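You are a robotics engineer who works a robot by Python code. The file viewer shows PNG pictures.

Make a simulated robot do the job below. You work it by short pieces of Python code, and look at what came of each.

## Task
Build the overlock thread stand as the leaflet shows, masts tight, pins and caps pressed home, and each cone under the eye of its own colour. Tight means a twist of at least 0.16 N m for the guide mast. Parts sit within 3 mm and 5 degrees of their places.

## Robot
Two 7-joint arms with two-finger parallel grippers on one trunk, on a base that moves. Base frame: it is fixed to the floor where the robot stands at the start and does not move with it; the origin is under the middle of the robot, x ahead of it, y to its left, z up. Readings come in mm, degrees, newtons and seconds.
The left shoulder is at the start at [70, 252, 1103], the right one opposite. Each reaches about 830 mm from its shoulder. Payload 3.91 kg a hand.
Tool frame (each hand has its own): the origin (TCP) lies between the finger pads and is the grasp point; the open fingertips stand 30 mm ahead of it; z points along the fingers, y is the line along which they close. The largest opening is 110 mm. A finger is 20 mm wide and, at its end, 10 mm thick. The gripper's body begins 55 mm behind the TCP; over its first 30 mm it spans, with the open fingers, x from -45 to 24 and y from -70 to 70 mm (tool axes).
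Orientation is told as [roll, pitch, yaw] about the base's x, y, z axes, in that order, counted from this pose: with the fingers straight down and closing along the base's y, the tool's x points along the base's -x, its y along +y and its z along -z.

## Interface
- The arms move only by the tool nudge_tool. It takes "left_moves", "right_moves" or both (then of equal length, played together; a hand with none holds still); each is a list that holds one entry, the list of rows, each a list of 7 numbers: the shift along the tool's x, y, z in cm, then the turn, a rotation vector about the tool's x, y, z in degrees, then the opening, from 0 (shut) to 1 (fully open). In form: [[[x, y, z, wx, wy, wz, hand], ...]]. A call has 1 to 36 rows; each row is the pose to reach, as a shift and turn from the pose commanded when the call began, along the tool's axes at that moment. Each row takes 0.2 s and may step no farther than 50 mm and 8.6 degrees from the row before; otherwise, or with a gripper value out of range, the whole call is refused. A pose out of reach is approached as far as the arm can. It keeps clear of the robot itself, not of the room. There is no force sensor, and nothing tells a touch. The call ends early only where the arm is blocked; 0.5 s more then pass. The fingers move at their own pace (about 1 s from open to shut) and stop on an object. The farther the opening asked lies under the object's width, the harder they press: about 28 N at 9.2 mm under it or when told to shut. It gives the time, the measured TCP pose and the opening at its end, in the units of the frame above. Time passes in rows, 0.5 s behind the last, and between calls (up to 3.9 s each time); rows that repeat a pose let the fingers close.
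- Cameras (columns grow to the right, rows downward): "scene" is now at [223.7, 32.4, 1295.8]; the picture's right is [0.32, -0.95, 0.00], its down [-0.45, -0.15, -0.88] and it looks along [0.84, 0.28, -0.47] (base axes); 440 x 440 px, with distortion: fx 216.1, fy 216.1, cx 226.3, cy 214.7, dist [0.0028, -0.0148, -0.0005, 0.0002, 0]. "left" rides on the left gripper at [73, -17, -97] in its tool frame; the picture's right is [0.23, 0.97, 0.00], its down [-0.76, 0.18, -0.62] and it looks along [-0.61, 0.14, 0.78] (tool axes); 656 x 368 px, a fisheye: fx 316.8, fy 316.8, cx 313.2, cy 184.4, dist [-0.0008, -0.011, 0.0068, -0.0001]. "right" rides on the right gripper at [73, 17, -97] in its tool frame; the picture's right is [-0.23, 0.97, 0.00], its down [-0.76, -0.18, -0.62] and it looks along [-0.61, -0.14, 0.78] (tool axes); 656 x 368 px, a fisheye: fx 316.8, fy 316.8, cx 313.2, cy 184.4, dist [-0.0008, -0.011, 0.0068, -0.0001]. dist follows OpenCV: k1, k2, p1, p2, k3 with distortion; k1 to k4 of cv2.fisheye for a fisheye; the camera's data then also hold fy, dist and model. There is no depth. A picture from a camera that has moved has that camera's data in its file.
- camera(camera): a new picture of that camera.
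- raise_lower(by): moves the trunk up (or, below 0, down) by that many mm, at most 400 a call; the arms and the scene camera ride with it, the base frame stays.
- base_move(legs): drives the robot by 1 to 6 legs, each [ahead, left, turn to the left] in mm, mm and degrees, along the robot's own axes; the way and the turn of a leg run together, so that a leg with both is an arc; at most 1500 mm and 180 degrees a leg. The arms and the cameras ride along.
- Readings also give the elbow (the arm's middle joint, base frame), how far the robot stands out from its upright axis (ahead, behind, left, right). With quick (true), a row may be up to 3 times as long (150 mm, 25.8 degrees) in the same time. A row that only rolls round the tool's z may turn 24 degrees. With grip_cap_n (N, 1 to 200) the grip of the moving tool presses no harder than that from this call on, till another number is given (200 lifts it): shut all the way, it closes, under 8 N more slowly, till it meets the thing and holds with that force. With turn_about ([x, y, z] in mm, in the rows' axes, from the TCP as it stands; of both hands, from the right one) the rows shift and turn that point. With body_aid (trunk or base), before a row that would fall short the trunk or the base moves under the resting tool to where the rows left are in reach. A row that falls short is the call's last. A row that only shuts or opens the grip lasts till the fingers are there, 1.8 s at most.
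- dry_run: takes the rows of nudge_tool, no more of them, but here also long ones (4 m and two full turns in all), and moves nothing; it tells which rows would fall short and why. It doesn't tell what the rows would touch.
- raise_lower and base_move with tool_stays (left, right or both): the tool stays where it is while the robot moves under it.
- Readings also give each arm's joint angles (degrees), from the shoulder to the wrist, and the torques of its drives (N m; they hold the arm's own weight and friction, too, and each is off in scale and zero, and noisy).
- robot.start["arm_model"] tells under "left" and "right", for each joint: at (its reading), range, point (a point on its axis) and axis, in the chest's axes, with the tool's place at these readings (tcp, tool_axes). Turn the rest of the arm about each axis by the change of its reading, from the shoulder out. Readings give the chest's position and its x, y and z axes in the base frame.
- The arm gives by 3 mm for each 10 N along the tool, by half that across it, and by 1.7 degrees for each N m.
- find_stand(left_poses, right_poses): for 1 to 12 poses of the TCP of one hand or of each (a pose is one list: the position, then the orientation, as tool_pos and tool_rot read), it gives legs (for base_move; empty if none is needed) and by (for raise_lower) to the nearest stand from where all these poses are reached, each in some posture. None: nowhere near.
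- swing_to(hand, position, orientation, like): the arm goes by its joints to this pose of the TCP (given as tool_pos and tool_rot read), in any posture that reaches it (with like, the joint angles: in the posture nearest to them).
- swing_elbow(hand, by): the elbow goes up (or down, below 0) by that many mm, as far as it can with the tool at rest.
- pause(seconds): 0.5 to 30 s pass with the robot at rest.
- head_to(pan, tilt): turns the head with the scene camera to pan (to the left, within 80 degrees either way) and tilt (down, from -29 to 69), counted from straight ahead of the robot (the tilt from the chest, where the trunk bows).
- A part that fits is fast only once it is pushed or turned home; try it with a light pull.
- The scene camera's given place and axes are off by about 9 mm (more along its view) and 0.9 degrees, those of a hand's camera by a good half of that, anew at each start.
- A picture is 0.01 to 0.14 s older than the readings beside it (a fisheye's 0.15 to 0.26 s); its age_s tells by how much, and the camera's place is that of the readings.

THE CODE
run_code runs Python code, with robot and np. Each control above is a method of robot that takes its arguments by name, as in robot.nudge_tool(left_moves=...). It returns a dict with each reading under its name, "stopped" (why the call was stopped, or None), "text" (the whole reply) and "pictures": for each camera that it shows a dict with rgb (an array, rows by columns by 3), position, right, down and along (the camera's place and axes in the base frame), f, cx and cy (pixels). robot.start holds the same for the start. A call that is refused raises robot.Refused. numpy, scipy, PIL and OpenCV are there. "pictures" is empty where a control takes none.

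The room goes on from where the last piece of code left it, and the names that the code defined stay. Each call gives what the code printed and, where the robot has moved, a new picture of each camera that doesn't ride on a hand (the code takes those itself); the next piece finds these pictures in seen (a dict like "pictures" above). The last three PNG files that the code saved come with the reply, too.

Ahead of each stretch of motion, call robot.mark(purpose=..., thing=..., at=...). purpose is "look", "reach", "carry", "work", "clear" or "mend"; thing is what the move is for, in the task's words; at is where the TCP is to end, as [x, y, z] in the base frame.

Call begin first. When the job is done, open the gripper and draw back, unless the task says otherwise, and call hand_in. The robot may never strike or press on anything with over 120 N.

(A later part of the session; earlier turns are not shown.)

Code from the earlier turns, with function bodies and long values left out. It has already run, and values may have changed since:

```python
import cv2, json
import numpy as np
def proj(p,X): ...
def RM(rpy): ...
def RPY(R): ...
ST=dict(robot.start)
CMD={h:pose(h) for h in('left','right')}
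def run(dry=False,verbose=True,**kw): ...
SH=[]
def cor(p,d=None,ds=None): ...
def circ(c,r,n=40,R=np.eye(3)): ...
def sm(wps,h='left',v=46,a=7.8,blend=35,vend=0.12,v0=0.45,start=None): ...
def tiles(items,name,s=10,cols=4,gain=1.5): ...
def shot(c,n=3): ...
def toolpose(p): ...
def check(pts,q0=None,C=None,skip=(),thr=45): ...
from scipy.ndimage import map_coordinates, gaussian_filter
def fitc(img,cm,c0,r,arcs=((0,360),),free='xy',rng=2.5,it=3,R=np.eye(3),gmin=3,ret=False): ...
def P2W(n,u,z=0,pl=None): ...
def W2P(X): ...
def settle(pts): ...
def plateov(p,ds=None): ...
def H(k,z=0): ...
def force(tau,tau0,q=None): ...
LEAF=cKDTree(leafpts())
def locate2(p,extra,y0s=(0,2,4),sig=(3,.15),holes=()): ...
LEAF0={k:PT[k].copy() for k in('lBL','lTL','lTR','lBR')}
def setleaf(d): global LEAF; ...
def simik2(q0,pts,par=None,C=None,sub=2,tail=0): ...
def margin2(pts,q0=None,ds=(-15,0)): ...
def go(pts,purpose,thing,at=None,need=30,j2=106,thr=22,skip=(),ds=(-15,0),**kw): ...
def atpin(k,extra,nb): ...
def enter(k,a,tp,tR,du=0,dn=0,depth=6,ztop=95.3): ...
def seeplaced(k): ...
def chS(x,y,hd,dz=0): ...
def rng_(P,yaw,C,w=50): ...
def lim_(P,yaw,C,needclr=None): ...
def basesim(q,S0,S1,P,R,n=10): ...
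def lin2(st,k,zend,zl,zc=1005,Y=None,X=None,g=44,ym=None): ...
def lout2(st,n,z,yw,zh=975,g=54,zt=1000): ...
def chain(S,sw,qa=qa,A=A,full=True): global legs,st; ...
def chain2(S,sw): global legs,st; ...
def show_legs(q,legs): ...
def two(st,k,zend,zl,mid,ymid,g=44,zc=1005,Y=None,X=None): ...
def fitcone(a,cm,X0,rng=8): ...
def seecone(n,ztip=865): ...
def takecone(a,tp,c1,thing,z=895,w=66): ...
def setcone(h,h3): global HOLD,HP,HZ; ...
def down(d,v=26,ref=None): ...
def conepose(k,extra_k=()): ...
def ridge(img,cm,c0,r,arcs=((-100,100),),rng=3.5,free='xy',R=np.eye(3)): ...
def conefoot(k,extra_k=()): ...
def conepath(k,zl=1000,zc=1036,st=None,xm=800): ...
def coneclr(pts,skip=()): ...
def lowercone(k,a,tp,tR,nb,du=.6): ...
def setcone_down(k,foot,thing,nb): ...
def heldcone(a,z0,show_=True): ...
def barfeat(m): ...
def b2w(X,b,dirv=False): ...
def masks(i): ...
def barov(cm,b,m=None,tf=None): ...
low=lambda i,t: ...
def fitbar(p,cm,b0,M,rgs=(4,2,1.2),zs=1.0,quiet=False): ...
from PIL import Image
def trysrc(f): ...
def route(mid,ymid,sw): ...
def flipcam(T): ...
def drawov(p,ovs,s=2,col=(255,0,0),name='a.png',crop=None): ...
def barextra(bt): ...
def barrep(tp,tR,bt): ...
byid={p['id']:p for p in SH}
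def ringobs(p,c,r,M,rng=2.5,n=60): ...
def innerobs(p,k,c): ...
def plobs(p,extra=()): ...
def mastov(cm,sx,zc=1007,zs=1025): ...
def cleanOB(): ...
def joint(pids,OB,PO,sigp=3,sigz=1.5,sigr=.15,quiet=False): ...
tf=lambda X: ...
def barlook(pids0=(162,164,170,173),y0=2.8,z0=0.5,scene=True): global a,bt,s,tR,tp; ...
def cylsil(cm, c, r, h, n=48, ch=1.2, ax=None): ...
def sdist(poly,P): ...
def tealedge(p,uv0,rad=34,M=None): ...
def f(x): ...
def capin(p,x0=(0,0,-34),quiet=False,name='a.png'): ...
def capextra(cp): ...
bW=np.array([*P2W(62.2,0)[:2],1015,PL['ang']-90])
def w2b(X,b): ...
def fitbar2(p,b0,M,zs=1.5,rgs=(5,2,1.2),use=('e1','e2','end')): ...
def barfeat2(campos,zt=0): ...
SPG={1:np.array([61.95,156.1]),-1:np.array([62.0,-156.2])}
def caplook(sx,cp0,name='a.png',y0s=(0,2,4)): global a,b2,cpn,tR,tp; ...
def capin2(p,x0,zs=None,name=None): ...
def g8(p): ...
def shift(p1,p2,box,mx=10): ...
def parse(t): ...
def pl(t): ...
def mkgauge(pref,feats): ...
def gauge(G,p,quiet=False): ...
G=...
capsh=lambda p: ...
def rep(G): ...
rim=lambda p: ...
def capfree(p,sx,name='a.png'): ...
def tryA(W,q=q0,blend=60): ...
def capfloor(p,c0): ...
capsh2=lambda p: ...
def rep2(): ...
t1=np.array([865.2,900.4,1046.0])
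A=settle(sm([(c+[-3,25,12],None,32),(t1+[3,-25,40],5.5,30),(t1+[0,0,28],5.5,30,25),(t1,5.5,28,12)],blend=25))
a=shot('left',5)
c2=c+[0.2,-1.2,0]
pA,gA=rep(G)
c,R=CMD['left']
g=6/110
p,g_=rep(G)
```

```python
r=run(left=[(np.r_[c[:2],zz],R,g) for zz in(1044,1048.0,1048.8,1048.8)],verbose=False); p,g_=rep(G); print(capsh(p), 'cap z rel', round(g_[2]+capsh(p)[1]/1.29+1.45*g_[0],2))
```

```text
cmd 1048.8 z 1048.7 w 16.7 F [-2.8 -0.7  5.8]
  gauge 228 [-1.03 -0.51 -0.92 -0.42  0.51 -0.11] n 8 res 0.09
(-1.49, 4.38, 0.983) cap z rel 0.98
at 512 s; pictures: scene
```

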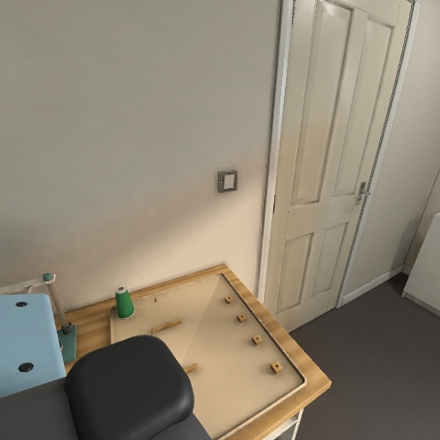

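```python
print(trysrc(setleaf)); print(LEAF0.shape if hasattr(LEAF0,'shape') else LEAF0)
print([(x['id'],round(x['t'])) for x in SH if x['cam']=='scene'])
X=LEAF.data; print(X.min(0),X.max(0))
def leafpts(d=(0,0)):
    TR=np.array([662,617,1065.]);TL=np.array([640,1039,1065.]);BR=np.array([511,608,803.]);BL=BR+TL-TR; FR=np.array([702,622,803.]); FL=FR+TL-TR
    o=np.r_[d,0]; return [x+o for x in(TR,TL,BL,BR,FR,FL)]
def leafov(cm,d=(0,0)):
    TR,TL,BL,BR,FR,FL=leafpts(d); return [proj(cm,np.linspace(p_,q_,60)) for p_,q_ in((TR,TL),(TL,BL),(BL,BR),(BR,TR),(BR,FR),(FR,FL),(FL,BL))]
ims=[drawov(byid[k],leafov(cor(byid[k])),2,name=None) for k in(170,164)]
Image.fromarray(np.vstack([ims[0][:520],ims[1][:560]])).save('a.png')
```

```text
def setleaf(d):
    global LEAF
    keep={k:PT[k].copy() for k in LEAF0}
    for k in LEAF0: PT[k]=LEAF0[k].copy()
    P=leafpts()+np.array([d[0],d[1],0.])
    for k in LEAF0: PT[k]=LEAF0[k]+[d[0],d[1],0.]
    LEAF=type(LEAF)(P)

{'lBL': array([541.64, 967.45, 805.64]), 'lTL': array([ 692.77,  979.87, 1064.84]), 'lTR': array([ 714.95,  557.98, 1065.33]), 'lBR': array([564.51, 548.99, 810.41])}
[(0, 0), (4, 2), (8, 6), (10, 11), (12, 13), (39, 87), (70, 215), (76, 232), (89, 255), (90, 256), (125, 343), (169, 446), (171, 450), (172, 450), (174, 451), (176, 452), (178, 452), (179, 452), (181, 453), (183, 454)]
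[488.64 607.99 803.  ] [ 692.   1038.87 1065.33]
at 512 s; pictures: a.png
```

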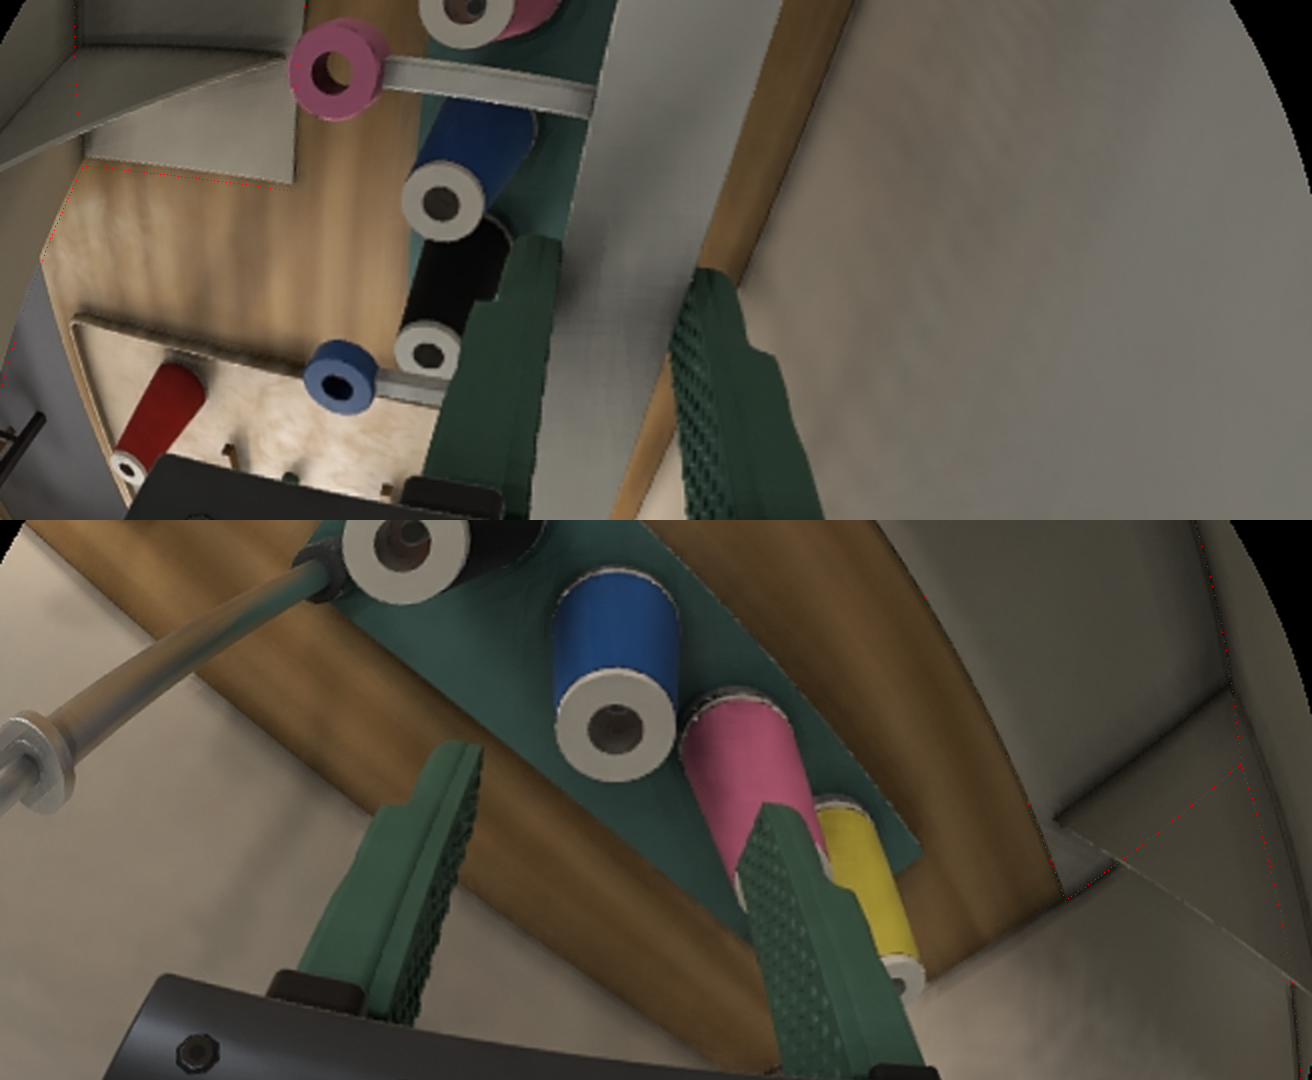

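```python
LEAFD=LEAF.data.copy()
def setleaf2(d):
    global LEAF
    LEAF=type(LEAF)(LEAFD+[d[0],d[1],0])
ims=[]
for k,d in((0,(61,-68)),(4,(61,-68)),(12,(61,-68)),(125,(0,0))):
    ims.append(drawov(byid[k],leafov(cor(byid[k]),d),2,name=None))
Image.fromarray(np.vstack([np.hstack(ims[:2]),np.hstack(ims[2:])])).save('a.png')
print([(x['id'],x['cam'],round(x['t'])) for x in SH[:14]])
```

```text
[(0, 'scene', 0), (1, 'left', 0), (2, 'right', 0), (3, 'left', 2), (4, 'scene', 2), (5, 'right', 2), (6, 'left', 4), (7, 'left', 6), (8, 'scene', 6), (9, 'left', 11), (10, 'scene', 11), (11, 'left', 13), (12, 'scene', 13), (13, 'left', 14)]
at 512 s; pictures: a.png
```

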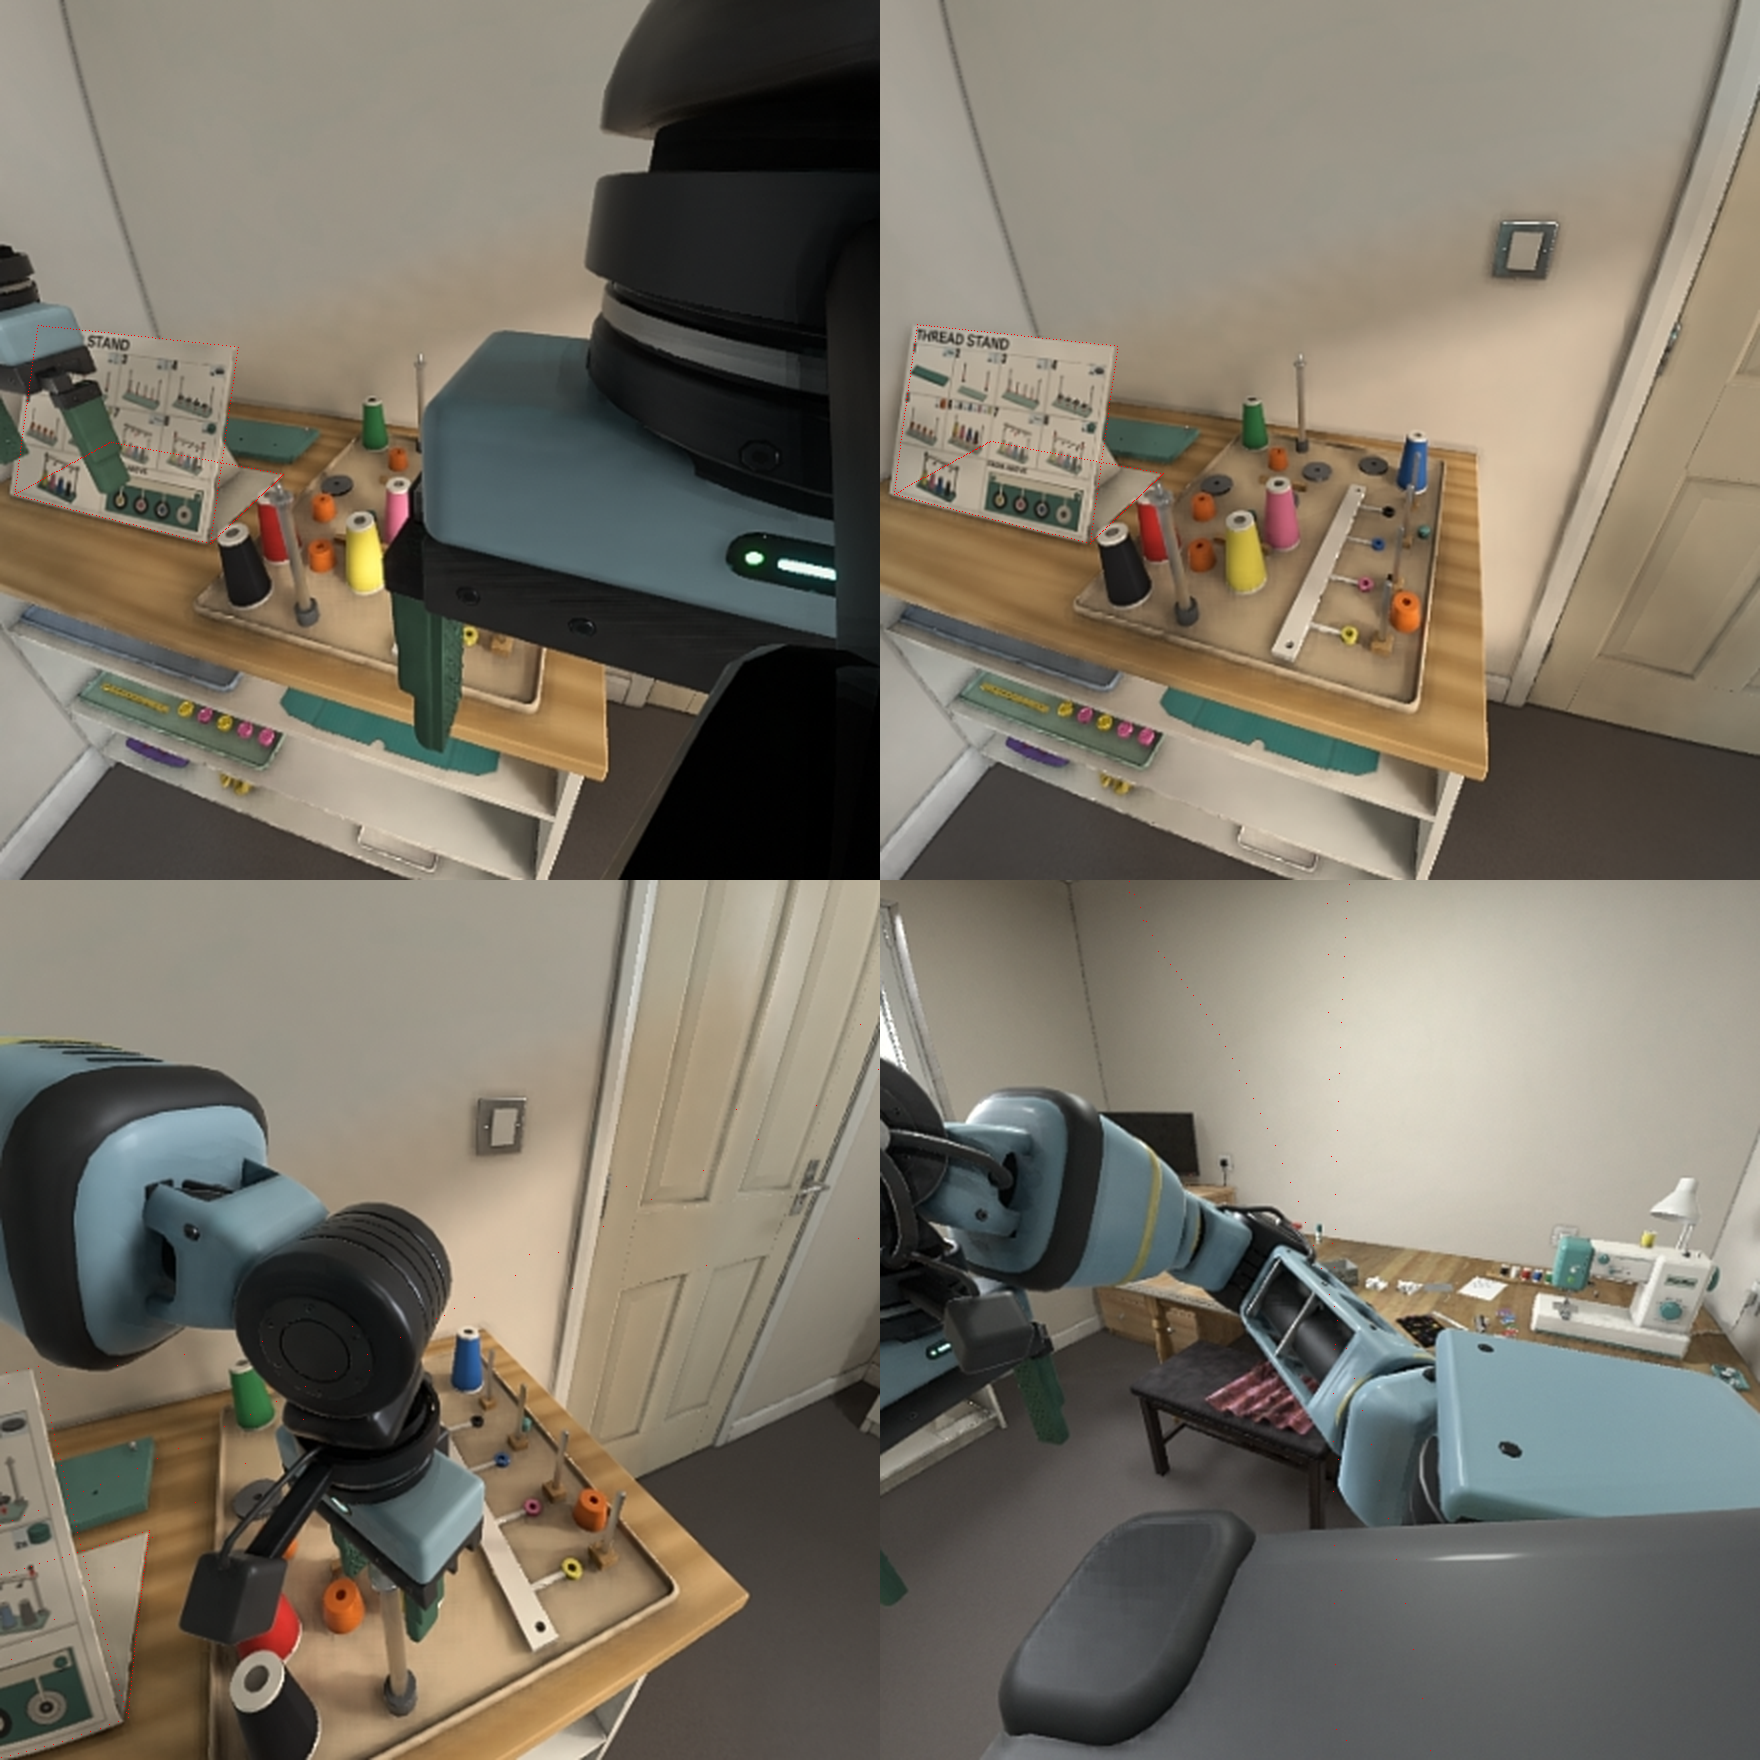

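```python
TR,TL,BL,BR,FR,FL=leafpts()
e_=(TL-TR)/np.linalg.norm(TL-TR); up_=TR-BR; up_-=e_*(up_@e_); up_/=np.linalg.norm(up_)
def Rleaf(sg): 
    x=sg*e_; z=-up_; return np.stack([x,np.cross(z,x),z],1)
mid=(TR+TL)/2
q0=np.array(ST['left_joint angles']); c,R=CMD['left']
for sg in(-1,1):
    rp=RPY(Rleaf(sg)); print(sg,np.round(rp,1), np.abs(RM(rp)-Rleaf(sg)).max())
    Gp=mid-up_*3; pre=Gp+up_*62
    A=settle(sm([(np.r_[c[:2],1085],None,30,25),(np.array([800,875,1125.]),[rp[0]*.4,rp[1]*.4,5.5+(rp[2]-5.5)*.45],40),(pre,rp,50)],blend=30))
    B=sm([(Gp,None,50,15)],start=A[-1][:2]); Cc=sm([(Gp+[58,-66,4],None,0,12)],start=B[-1][:2]); Dd=sm([(Gp+[58,-66,4]+up_*70,None,50)],start=Cc[-1][:2])
    q=show_legs(q0,[('pre',A),('in',B),('slide',Cc),('out',Dd)]); check(A,skip=('barA',))
```

```text
-1 [30.  0. 93.] 3.3306690738754696e-16
   pre rows 16 clr 165 J2>132 lim [90, 0, 42, 13, 34] end [  47.  147. -117.   86.  151.  -81.   68.]
   in rows 7 clr 136 J2>147 lim [115, 0, 50, 14, 34] end [  50.  147. -121.   94.  148.  -72.   70.]
   slide rows 10 clr 138 J2>143 lim [116, 0, 50, 15, 38] end [  49.  144. -109.   93.  148.  -77.   82.]
   out rows 4 clr 186 J2>144 lim [116, 3, 53, 16, 26] end [  48.  144. -102.   83.  148.  -89.   81.]
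rows 16 err 0.0 q [  44.  146. -118.   86.  154.  -80.   65.] elbow [ 559.  682. 1440.] {'leaf_hand': (39, 12), 'leaf_arm': (165, 0), 'mastL': (5, 0)}
1 [-30.   0. -87.] 1.457167719820518e-16
   pre rows 17 clr 164 J2>132 lim [90, 0, 42, 22, 19] end [  54.  147. -113.   86.  142.  -85. -106.]
   in rows 7 clr 135 J2>147 lim [117, 0, 50, 17, 31] end [  51.  147. -121.   94.  147.  -72. -109.]
   slide rows 10 clr 137 J2>143 lim [117, 0, 50, 16, 38] end [  49.  144. -109.   93.  147.  -77.  -98.]
   out rows 4 clr 187 J2>144 lim [117, 3, 53, 16, 26] end [  49.  144. -102.   83.  147.  -89.  -98.]
rows 17 err 0.0 q [  45.  147. -118.   86.  152.  -81. -114.] elbow [ 555.  687. 1439.] {'leaf_hand': (39, 13), 'leaf_arm': (165, 0), 'mastL': (5, 0)}
at 512 s; pictures: none, as the robot has not moved
```

```python
rpL=RPY(Rleaf(-1)); Gp=mid-up_*3; pre=Gp+up_*62
c,R=CMD['left']
robot.mark(purpose='clear',thing='first green cap',at=[866,901,1085])
r=run(left=[(np.r_[c[:2],1046.2],R,6/110),(np.r_[c[:2],1046.2],R,30/110)])
c,R=CMD['left']
A=settle(sm([(np.r_[c[:2],1088],None,30,25),(np.array([800,875,1128.]),[rpL[0]*.4,0,5.5+(rpL[2]-5.5)*.45],40),(pre,rpL,50)],blend=30))
B=sm([(Gp,None,50,15)],start=A[-1][:2]); Cc=sm([(Gp+[58,-66,4],None,0,12)],start=B[-1][:2])
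r=run(left=A+B+Cc,dry=True)
if 'every row' in r['text']:
    ok=go(A,'mend','leaflet',at=list(Gp),skip=('barA','mastL'))
    a=shot('left',5); byid[a['id']]=a; drawov(a,leafov(cor(a)),2,name='a.png')
```

```text
left t 512.5 pos [ 865.3  900.2 1049.6] rot [ 0.2 -0.3  5.4] w 30.2 | meas-cmd [-0.1  1.   3.4] [ 0.23 -0.28 -0.1 ] | stopped None
   q [81.3, 132.6, -112.4, 44.9, 133.4, -75.6, -18.6] elbow [592.0, 755.4, 1294.6] tau [-11.44, 8.41, 3.45, -5.8, -0.11, 0.22, 0.1]
every row is in reach
  margins [(151, 134, 149), (162, 132, 150)]
rows 16 err 0.0 q [  44.  146. -118.   86.  153.  -80.   65.] elbow [ 558.  683. 1439.] {'leaf_arm': (162, 0)}
left t 515.8 pos [ 680.8  831.1 1118.7] rot [30.1 -0.1 92.8] w 50.0 | meas-cmd [0.34 1.56 2.6 ] [ 0.09  0.11 -0.18] | stopped None
   q [43.6, 146.0, -118.7, 85.5, 154.2, -80.4, 64.5] elbow [559.6, 678.4, 1440.1] tau [-8.14, 12.6, 0.28, -7.21, -0.32, -0.36, -0.05]
at 516 s; pictures: scene, a.png
```

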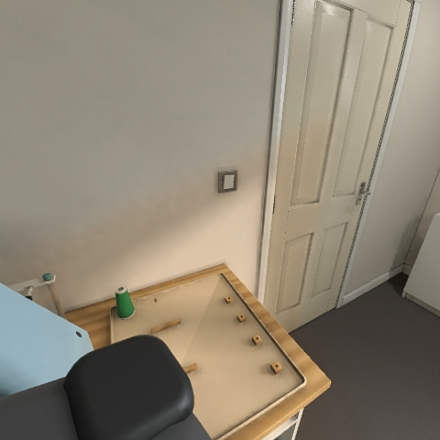

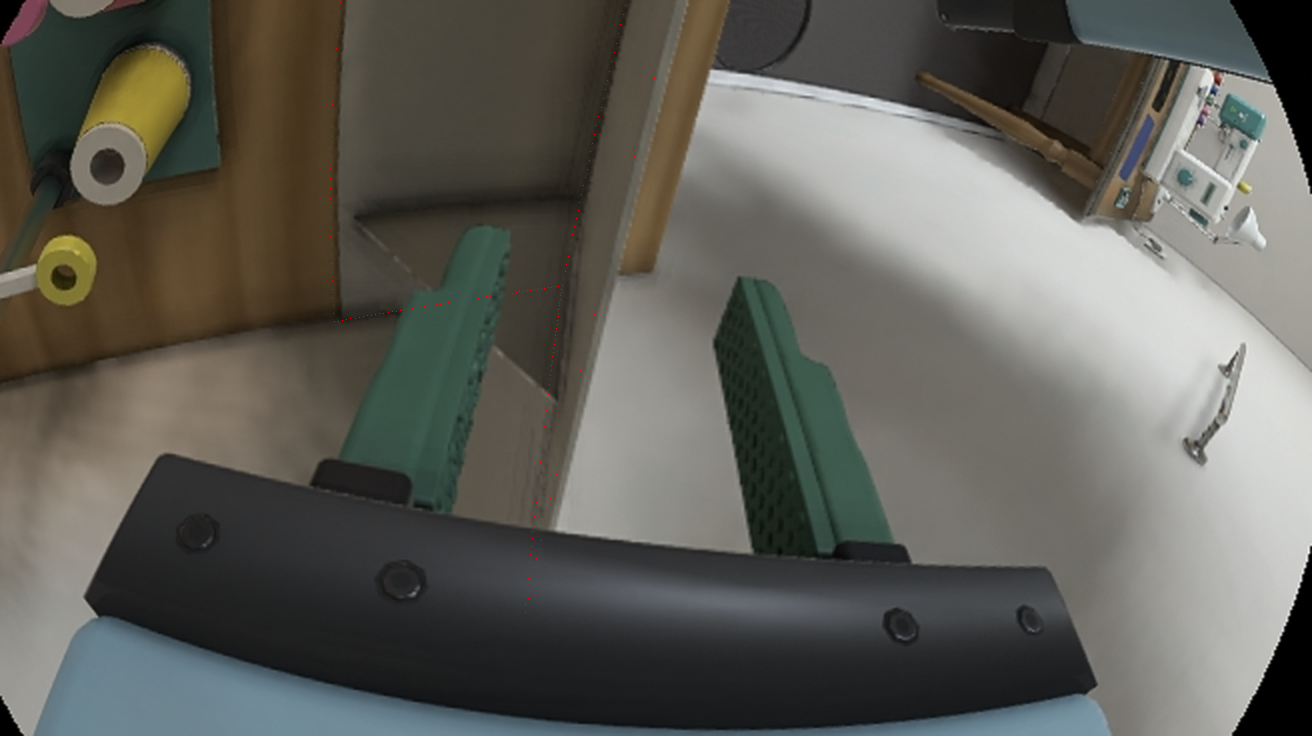

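```python
cm=cor(a); tp,tR=toolpose(a); zt=(tR.T@(mid-tp))[2]; print(tR.T@(mid-tp))
# rectify onto the plane through the top edge, normal to tool z
xs=np.linspace(80,-120,800); ys=np.linspace(-30,30,480); Y_,X_=np.meshgrid(ys,xs)
P=tp+np.stack([X_.ravel(),Y_.ravel(),np.full(X_.size,zt)],1)@tR.T; uv=proj(cm,P).astype(np.float32).reshape(*X_.shape,2)
im=cv2.remap(np.clip(a['rgb'],0,255).astype(np.uint8),uv[...,0],uv[...,1],cv2.INTER_CUBIC)
for y in range(-30,31,5):
    u=int((y+30)*8); cv2.line(im,(u,0),(u,10),(0,255,255)); cv2.putText(im,str(y),(u-8,22),0,.35,(0,255,255))
for x in range(-120,81,20): cv2.putText(im,str(x),(2,int((80-x)*4)),0,.35,(0,255,255))
im=np.clip(255*(im/255.)**.8,0,255).astype(np.uint8); Image.fromarray(im).save('a.png')
I=im.astype(float).mean(2)
for x in(50,30,0,-40,-80):
    k=int((80-x)*4); pr=I[k-12:k+12].mean(0); g=np.gradient(gaussian_filter(pr,2)); 
    from scipy.signal import find_peaks
    pk=find_peaks(np.abs(g),height=.6)[0]; print(x,[(round(ys[i],1),round(g[i],1)) for i in pk if abs(ys[i])<16])
```

```text
[ 2.45 -0.26 62.59]
50 [(np.float64(-11.7), np.float64(-1.4)), (np.float64(-10.2), np.float64(4.7)), (np.float64(-0.1), np.float64(3.1)), (np.float64(1.3), np.float64(-0.7)), (np.float64(2.1), np.float64(0.7)), (np.float64(3.1), np.float64(-2.6)), (np.float64(8.6), np.float64(-0.7)), (np.float64(9.7), np.float64(-0.8)), (np.float64(11.6), np.float64(1.5)), (np.float64(12.7), np.float64(-1.9))]
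30 [(np.float64(-11.8), np.float64(-1.1)), (np.float64(-10.0), np.float64(4.1)), (np.float64(0.2), np.float64(2.5)), (np.float64(2.3), np.float64(0.8)), (np.float64(3.2), np.float64(-2.3)), (np.float64(8.5), np.float64(-0.9)), (np.float64(12.5), np.float64(7.3))]
0 [(np.float64(-9.6), np.float64(2.6)), (np.float64(-8.5), np.float64(1.0)), (np.float64(0.6), np.float64(2.9)), (np.float64(2.7), np.float64(1.1)), (np.float64(3.7), np.float64(-1.5)), (np.float64(9.0), np.float64(-0.7)), (np.float64(12.7), np.float64(2.9))]
-40 [(np.float64(-9.0), np.float64(-0.7)), (np.float64(-7.5), np.float64(1.9)), (np.float64(-6.2), np.float64(-1.0)), (np.float64(-4.9), np.float64(1.7)), (np.float64(1.1), np.float64(2.5)), (np.float64(3.6), np.float64(4.6))]
-80 [(np.float64(-7.8), np.float64(-1.1)), (np.float64(-5.8), np.float64(-0.8)), (np.float64(-4.4), np.float64(0.7)), (np.float64(1.6), np.float64(2.7)), (np.float64(4.1), np.float64(5.0))]
at 516 s; pictures: a.png
```

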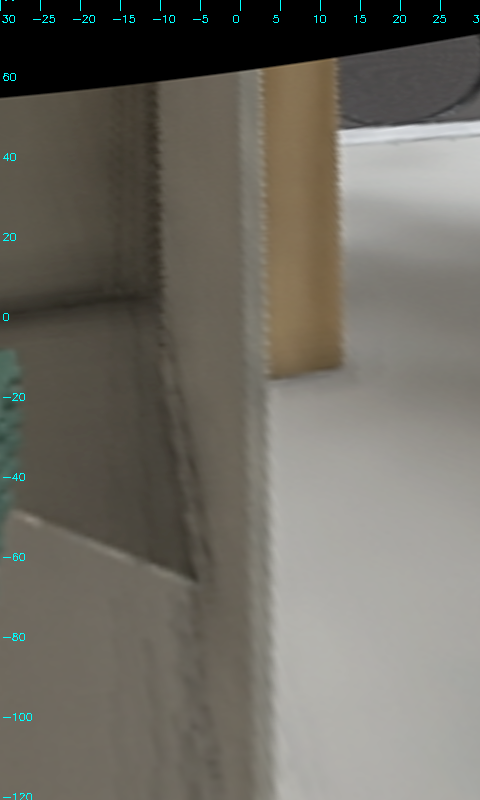

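```python
c,R=CMD['left']; robot.mark(purpose='mend',thing='leaflet',at=list(map(float,Gp)))
g1=c+R@[0,2.0,20]; g2=c+R@[0,2.0,60]
B=settle(sm([(g1,None,40,18),(g2,None,22,20)],blend=8))
r=run(left=B); tauL=np.array(ST['left_joint torques'])
a=shot('left',3); byid[a['id']]=a; drawov(a,leafov(cor(a)),2,name='a.png')
```

```text
left t 517.1 pos [ 647.3  829.  1067.4] rot [30.2 -0.1 92.9] w 23.1 | meas-cmd [-1.47  1.12  2.27] [ 0.09  0.21 -0.08] | stopped None
   q [45.5, 145.1, -123.3, 93.7, 152.9, -70.1, 65.8] elbow [560.6, 690.2, 1434.9] tau [-8.88, 12.5, 0.22, -5.89, -0.32, -0.25, 0.03]
at 517 s; pictures: scene, a.png
```

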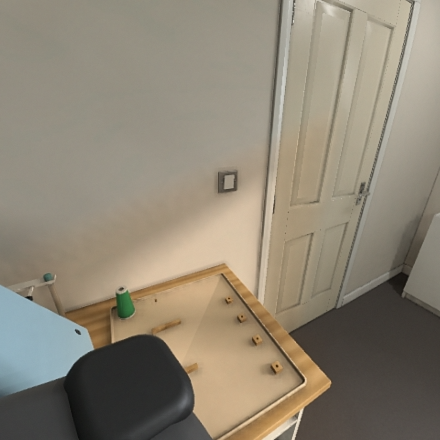

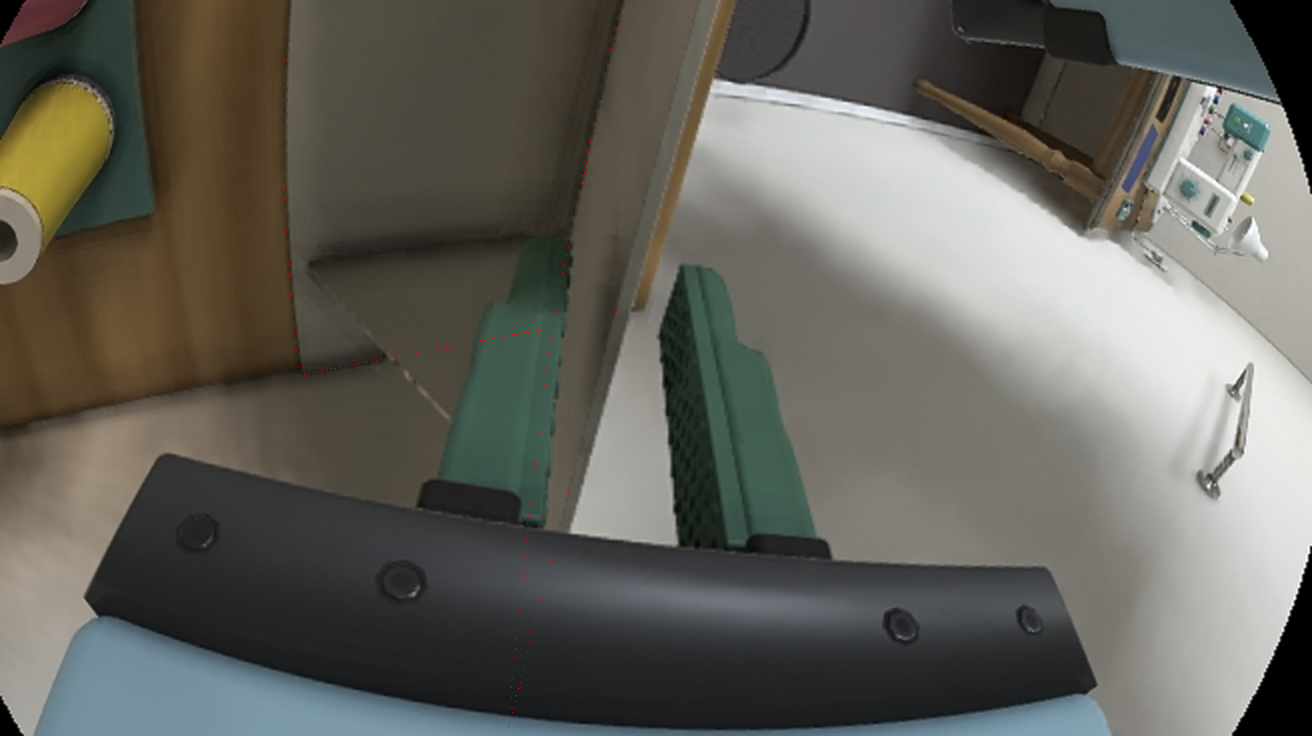

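```python
c,R=CMD['left']; pL0=a
r=run(left=[(c,R,0.)]+[(c+[0,0,dz],R,0.) for dz in(3,6,6)]); print(force(ST['left_joint torques'],tauL), np.round(np.array(ST['left_joint torques'])-tauL,2))
a=shot('left',3); byid[a['id']]=a; drawov(a,leafov(cor(a)),2,name='a.png')
print([shift(pL0,a,b_,10) for b_ in((140,170,170,200),(148,120,175,145),(55,92,85,118),(600,225,625,255))])
```

```text
left t 518.6 pos [ 648.4  828.8 1072.6] rot [29.8  0.1 93.1] w 2.8 | meas-cmd [-0.37  0.92  1.47] [-0.09 -0.2   0.12] | stopped None
   q [45.2, 145.9, -122.9, 93.8, 153.0, -70.4, 65.6] elbow [557.7, 688.6, 1439.0] tau [-9.39, 13.5, 0.44, -6.65, -0.44, -0.74, -0.04]
[ 0.08 -0.5   4.22] [-0.51  1.    0.22 -0.76 -0.12 -0.49 -0.07]
[(0.68, -0.45, 0.903), (1.1, -0.24, 0.984), (2.02, -2.96, 0.946), (0.72, 1.02, 0.958)]
at 519 s; pictures: scene, a.png
```

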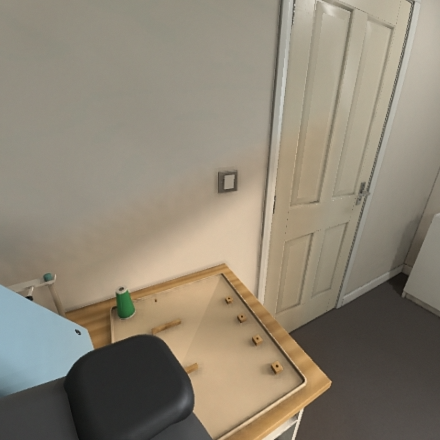

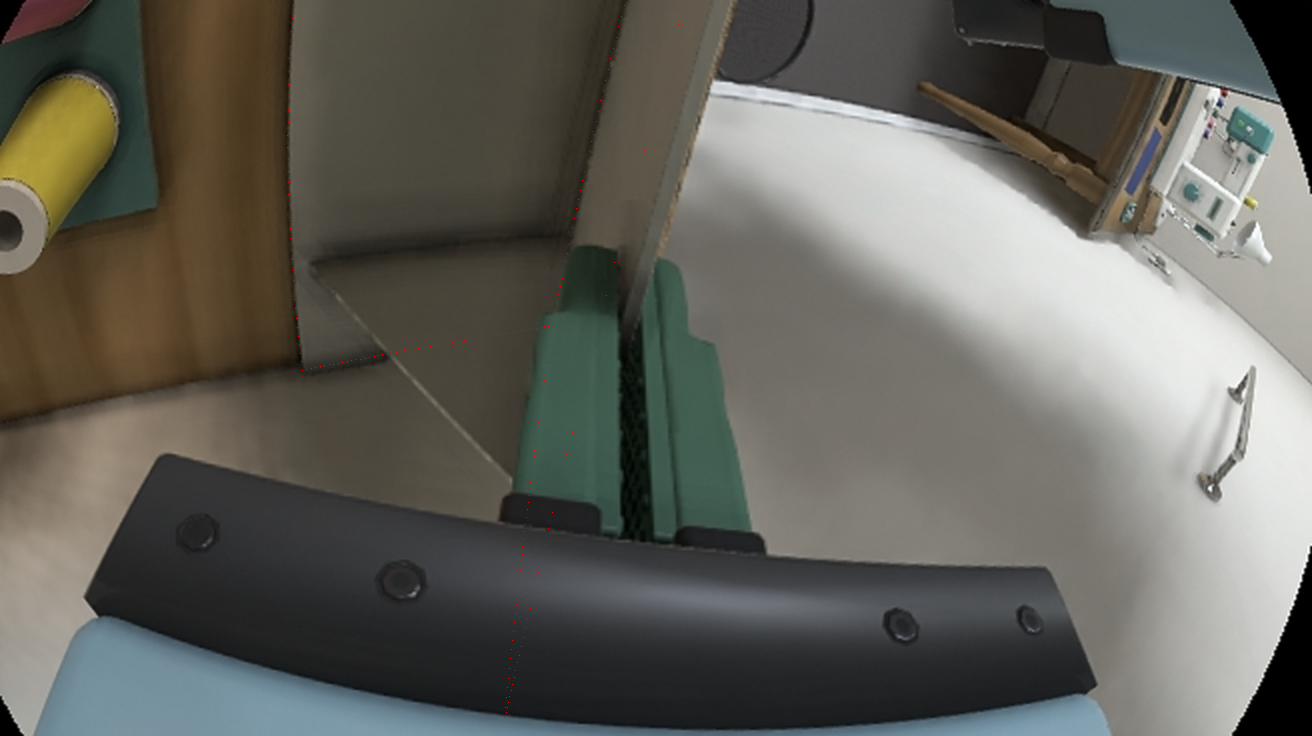

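```python
c,R=CMD['left']; dL=np.array([59,-67,0.])
robot.mark(purpose='mend',thing='leaflet',at=list(map(float,Gp+dL)))
Cc=settle(sm([(c+dL*.5+[0,0,1.5],None,0,14),(c+dL*.97+[0,0,0.5],None,0,14),(c+dL+[0,0,-7],None,0,5)],blend=10,v0=.3))
r=run(left=Cc); print(force(ST['left_joint torques'],tauL))
a=shot('left',3); byid[a['id']]=a; drawov(a,leafov(cor(a),(61,-68)),2,name='a.png')
```

```text
left t 520.9 pos [ 708.6  761.4 1065.6] rot [30.  -0.1 92.9] w 2.8 | meas-cmd [0.83 0.52 1.47] [ 0.1   0.01 -0.08] | stopped None
   q [39.7, 140.8, -110.9, 93.0, 156.8, -72.6, 74.5] elbow [592.2, 659.9, 1430.3] tau [-5.42, 14.3, 0.08, -6.02, 0.0, -0.48, -0.05]
[ 0.53 -1.86  1.8 ]
at 521 s; pictures: scene, a.png
```

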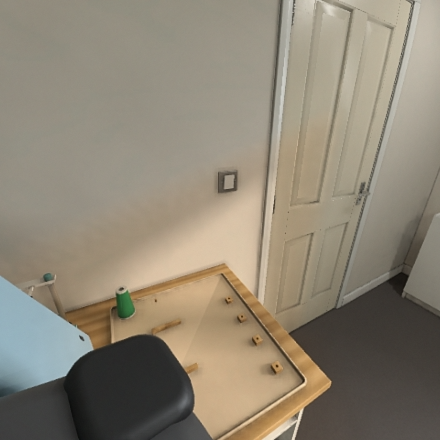

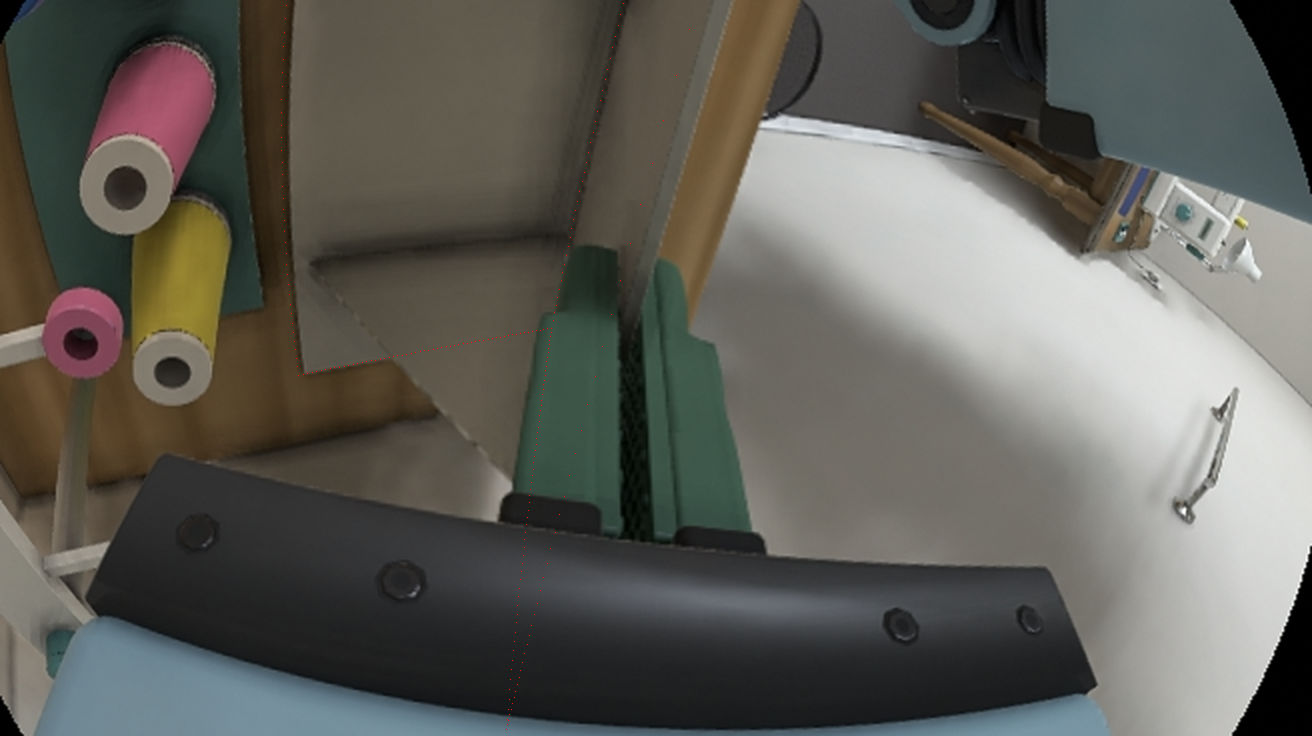

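```python
setleaf2((60,-67))
c,R=CMD['left']; q0=np.array(ST['left_joint angles'])
for end,rp in(([790,690,1210],[0,0,25]),([820,560,1200],[0,0,75]),([800,620,1210],[0,0,50])):
    A=settle(sm([(c+up_*1,None,40,3),(c+up_*70,None,60,30),(np.array(end,float),rp,100)],blend=30))
    print(end,rp); show_legs(q0,[('out',A)]); print(margin2(A)); check(A[3:],q0=simik2(q0,A[:3])[-1],skip=('barA',),thr=60)
```

```text
[790, 690, 1210] [0, 0, 25]
   out rows 16 clr 138 J2>140 lim [87, 0, 45, 9, 16] end [ 83. 147. -66.  96. 113. -99.  50.]
[(138, 144, 110), (138, 141, 113)]
rows 13 err 57.9 q [ 34. 147. -93.  80. 161. -73.  16.] elbow [ 575.  633. 1466.] {'leaf_hand': (42, 0), 'leaf_arm': (199, 0)}
[820, 560, 1200] [0, 0, 75]
   out rows 12 clr 138 J2>140 lim [108, 0, 44, 9, 32] end [ 53. 147. -63. 100. 133. -77. 105.]
[(138, 144, 131), (138, 141, 133)]
rows 9 err 74.7 q [  88.  132.  -57.  100.  106. -106.  122.] elbow [ 599.  754. 1296.] {'leaf_hand': (39, 0), 'leaf_arm': (187, 7)}
[800, 620, 1210] [0, 0, 50]
   out rows 13 clr 138 J2>140 lim [100, 0, 43, 9, 26] end [ 70. 147. -64. 100. 122. -89.  81.]
[(138, 144, 120), (138, 141, 122)]
rows 10 err 109.2 q [ 30. 146. -93.  89. 159. -62.  50.] elbow [ 582.  616. 1469.] {'leaf_hand': (45, 0), 'leaf_arm': (202, 0)}
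at 521 s; pictures: none, as the robot has not moved
```

```python
for end,rp in(([850,500,1150],[0,0,75]),([860,520,1150],[10,0,80]),([830,560,1160],[10,0,70])):
    A=settle(sm([(c+up_*1,None,40,3),(c+up_*70,None,60,30),(np.array(end,float),rp,100)],blend=30))
    print(end,rp); show_legs(q0,[('out',A)]); print(margin2(A)); check(A[3:],q0=simik2(q0,A[:3])[-1],skip=('barA',),thr=60); r=run(left=A,dry=True)
```

```text
[850, 500, 1150] [0, 0, 75]
   out rows 13 clr 138 J2>140 lim [104, 0, 46, 9, 32] end [ 39. 141. -60.  97. 138. -65. 107.]
[(138, 140, 134), (138, 141, 138)]
rows 10 err 0.0 q [ 30. 145. -63.  97. 149. -60.  99.] elbow [ 589.  601. 1470.] {'leaf_hand': (42, 0), 'leaf_arm': (198, 0)}
every row is in reach
[860, 520, 1150] [10, 0, 80]
   out rows 13 clr 138 J2>135 lim [103, 3, 51, 9, 31] end [ 37. 136. -61.  86. 141. -78. 106.]
[(138, 134, 138), (138, 136, 141)]
rows 10 err 0.0 q [ 22. 142. -65.  86. 159. -71.  94.] elbow [ 615.  572. 1459.] {'leaf_hand': (38, 0), 'leaf_arm': (195, 0)}
every row is in reach
[830, 560, 1160] [10, 0, 70]
   out rows 12 clr 138 J2>140 lim [106, 1, 50, 9, 31] end [ 41. 143. -67.  93. 141. -77.  94.]
[(138, 141, 136), (138, 141, 141)]
rows 9 err 0.0 q [ 29. 147. -71.  93. 154. -70.  83.] elbow [ 584.  599. 1474.] {'leaf_hand': (37, 0), 'leaf_arm': (193, 0)}
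every row is in reach
at 521 s; pictures: scene
```

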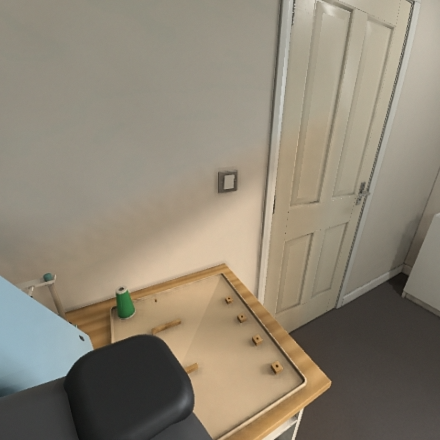

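```python
end=np.array([850,560,1160.])
A=[(c,R,40/110)]+settle(sm([(c+up_*72,None,60,30),(end,[0,0,25],105)],blend=28))
A=[(p_,R_,max(g_,40/110)) for p_,R_,g_ in A]
show_legs(q0,[('out',A)]); r=run(left=A,dry=True)
if 'every row' in r['text']:
    ok=go(A,'clear','leaflet',skip=('barA',),j2=120)
    a=shot('left',5); byid[a['id']]=a; drawov(a,[],2,name='a.png')
```

```text
out rows 16 clr 137 J2>140 lim [109, 0, 46, 9, 31] end [ 54. 141. -66.  96. 128. -74.  56.]
left hand would fall short: row 8, 9, 10, 11, 12, 13, 14 (row 8: joint 2, 5 at its end (1 is at the shoulder); short by 23.0 mm and 8.0 degrees; another posture of the arm reaches the last pose; with body_aid the robot looks for a place from which the rows are in reach)
at 521 s; pictures: scene
```

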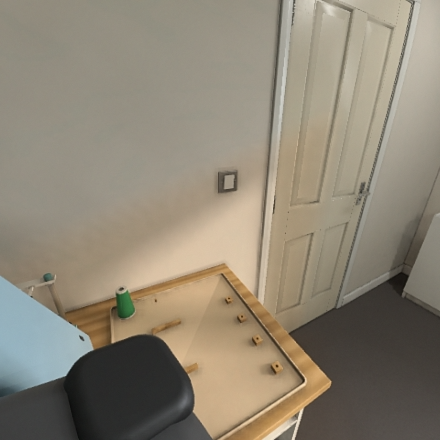

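```python
cands=[]
for W in ([(c+up_*72,None,60,30),(np.array([850,650,1140.]),[12,0,80],90),(np.array([870,540,1140.]),[0,0,35],105)],
          [(c+up_*72,None,60,30),(np.array([865,560,1140.]),[5,0,45],105)],
          [(c+up_*72,None,60,30),(np.array([860,530,1145.]),[8,0,60],105)]):
    A=[(c,R,40/110)]+settle(sm(W,blend=28)); A=[(p_,R_,max(g_,40/110)) for p_,R_,g_ in A]
    show_legs(q0,[('out',A)]); print(margin2(A)); r=run(left=A,dry=True); cands.append((A,'every row' in r['text']))
```

```text
out rows 16 clr 137 J2>136 lim [108, 4, 51, 9, 31] end [ 51. 136. -65.  93. 128. -72.  67.]
[(138, 135, 125), (138, 136, 128)]
every row is in reach
   out rows 13 clr 137 J2>137 lim [108, 3, 51, 9, 31] end [ 45. 138. -66.  91. 133. -73.  72.]
[(138, 136, 129), (138, 138, 133)]
every row is in reach
   out rows 12 clr 137 J2>136 lim [105, 3, 51, 9, 31] end [ 39. 137. -62.  89. 137. -76.  88.]
[(138, 135, 133), (138, 137, 137)]
every row is in reach
at 521 s; pictures: scene
```

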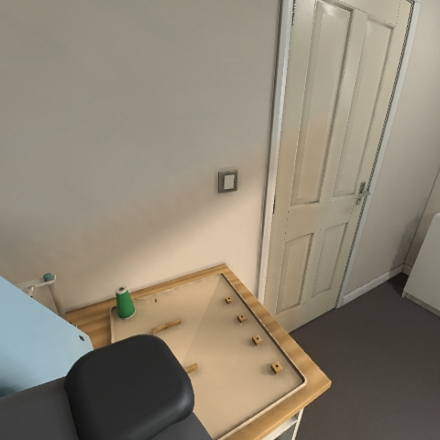

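```python
W=[(c+up_*72,None,60,30),(np.array([850,650,1140.]),[12,0,80],90),(np.array([870,510,1142.]),[0,0,35],110)]
A=[(c,R,40/110)]+settle(sm(W,blend=28)); A=[(p_,R_,max(g_,40/110)) for p_,R_,g_ in A]
r=run(left=A,dry=True)
if 'every row' not in r['text']: A=cands[0][0]
ok=go(A,'clear','leaflet',skip=('barA',),j2=120)
a=shot('left',7); byid[a['id']]=a; drawov(a,[],2,name='a.png')
```

```text
every row is in reach
  margins [(138, 133, 125), (138, 135, 128)]
rows 16 err 0.0 q [ 31. 142. -64.  93. 147. -62.  58.] elbow [ 604.  607. 1456.] {'leaf_hand': (17, 0), 'leaf_arm': (138, 0)}
left t 524.7 pos [ 870.1  509.8 1141.5] rot [ 0.1 -0.2 34.8] w 108.1 | meas-cmd [ 0.1 -0.2 -0.5] [ 0.2  -0.11 -0.2 ] | stopped None
   q [50.2, 134.0, -59.6, 92.8, 126.3, -74.0, 71.9] elbow [613.2, 673.4, 1397.2] tau [-0.37, 13.33, 5.82, -5.16, -0.13, 0.05, 0.05]
at 525 s; pictures: scene, a.png
```

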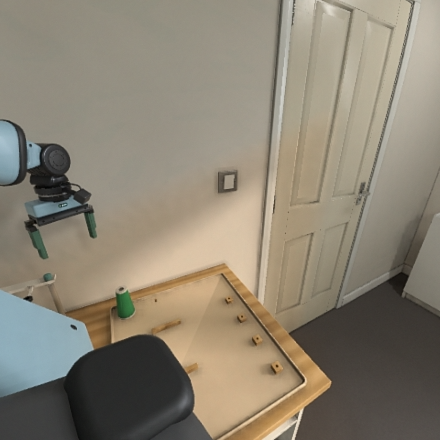

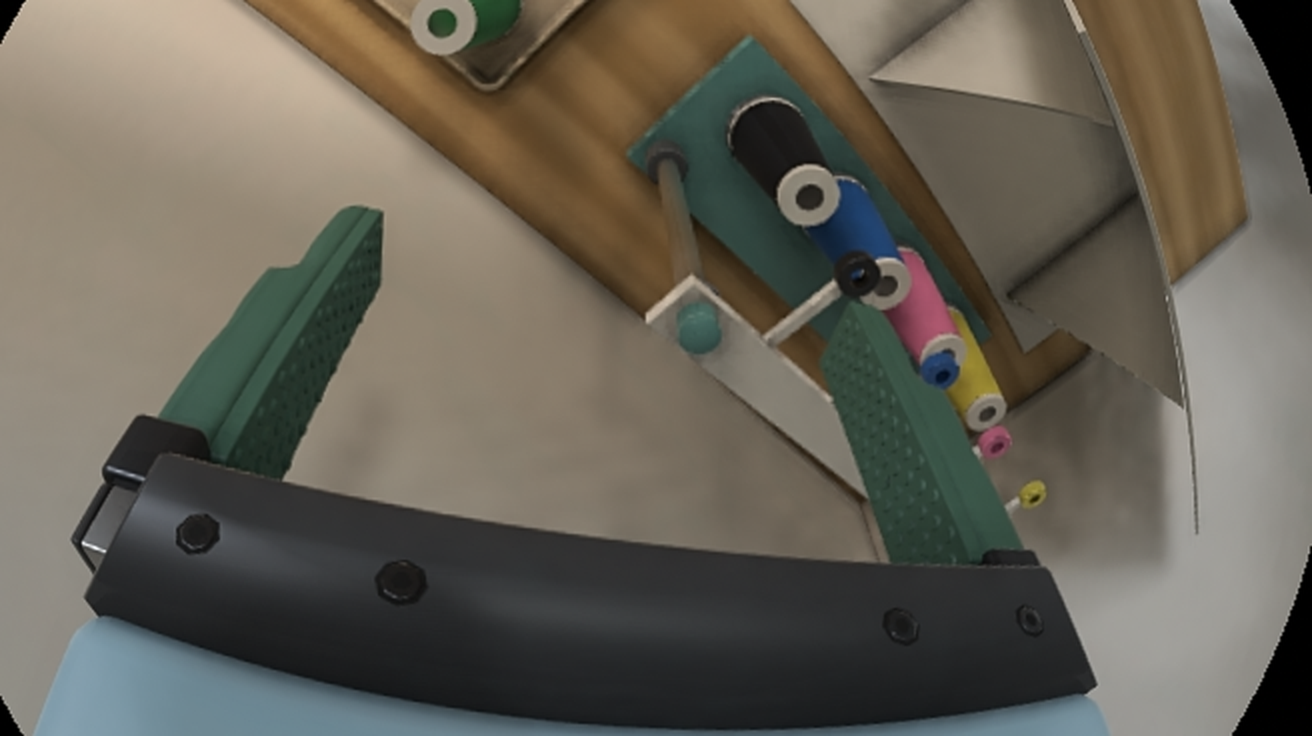

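```python
t0,R0=toolpose(a)
ex=[(b2w(np.array([[x,y,zz] for x in(x0,x0+42.5) for y in(-13,19) for zz in(15,-7)],float),bW)-t0)@R0 for x0 in np.arange(-170,170,42.5)]
tp,tR=locate2(a,ex); cm=cor(a)
for k in(1,2,3,4):
    try:
        c_,E_,rms=fitc(a['rgb'],cm,H(k,113.4),7.8,free='xy',rng=2.5,ret=True); print('cone',k,(W2P(c_[:3])[:2]-[0,(2.5-k)*80]).round(1),round(rms,2))
    except Exception as e: print(k,e)
    try:
        c_,E_,rms=fitc(a['rgb'],cm,H(k,199),4.25,free='xy',rng=2,ret=True); print('  eye',k,(W2P(c_[:3])[:2]-[0,(2.5-k)*80]).round(1),round(rms,2))
    except Exception as e: print(k,e)
ov=plateov(a)[:4]+[proj(cm,circ(H(k,113.4),8,50)) for k in(1,2,3,4)]+[proj(cm,circ(H(k,199),4.25,30)) for k in(1,2,3,4)]+leafov(cm,(61,-68))
drawov(a,ov,4,name='a.png',crop=(300,0,640,285))
pp=[x for x in SH if abs(x['t']-520.9)<.2 and x['cam']=='left'][-1]; cmp_=cor(pp)
S=cylsil(cmp_,np.r_[P2W(*SPG[1])[:2],1015.5],8.65,13.54)
tiles([(pp,(0,280,80,360),None),(pp,(0,280,80,360),[np.vstack([S,S[:1]])])],'b.png',7,2,1.4)
```

```text
locate2 233 n 144 [ 0.71  3.27 -0.39  0.03 -0.01  0.48]
cone 1 [-0.1 -0.8] 0.14
  eye 1 [-0.8 -1.9] 0.12
cone 2 [0.  0.2] 0.12
  eye 2 [-0.4 -1.2] 0.03
cone 3 [ 0.5 -0.6] 0.14
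  eye 3 [-0.4 -0.7] 0.14
cone 4 [-0.7  0.5] 0.1
  eye 4 [-1.2 -0.2] 0.21
at 525 s; pictures: a.png, b.png
```

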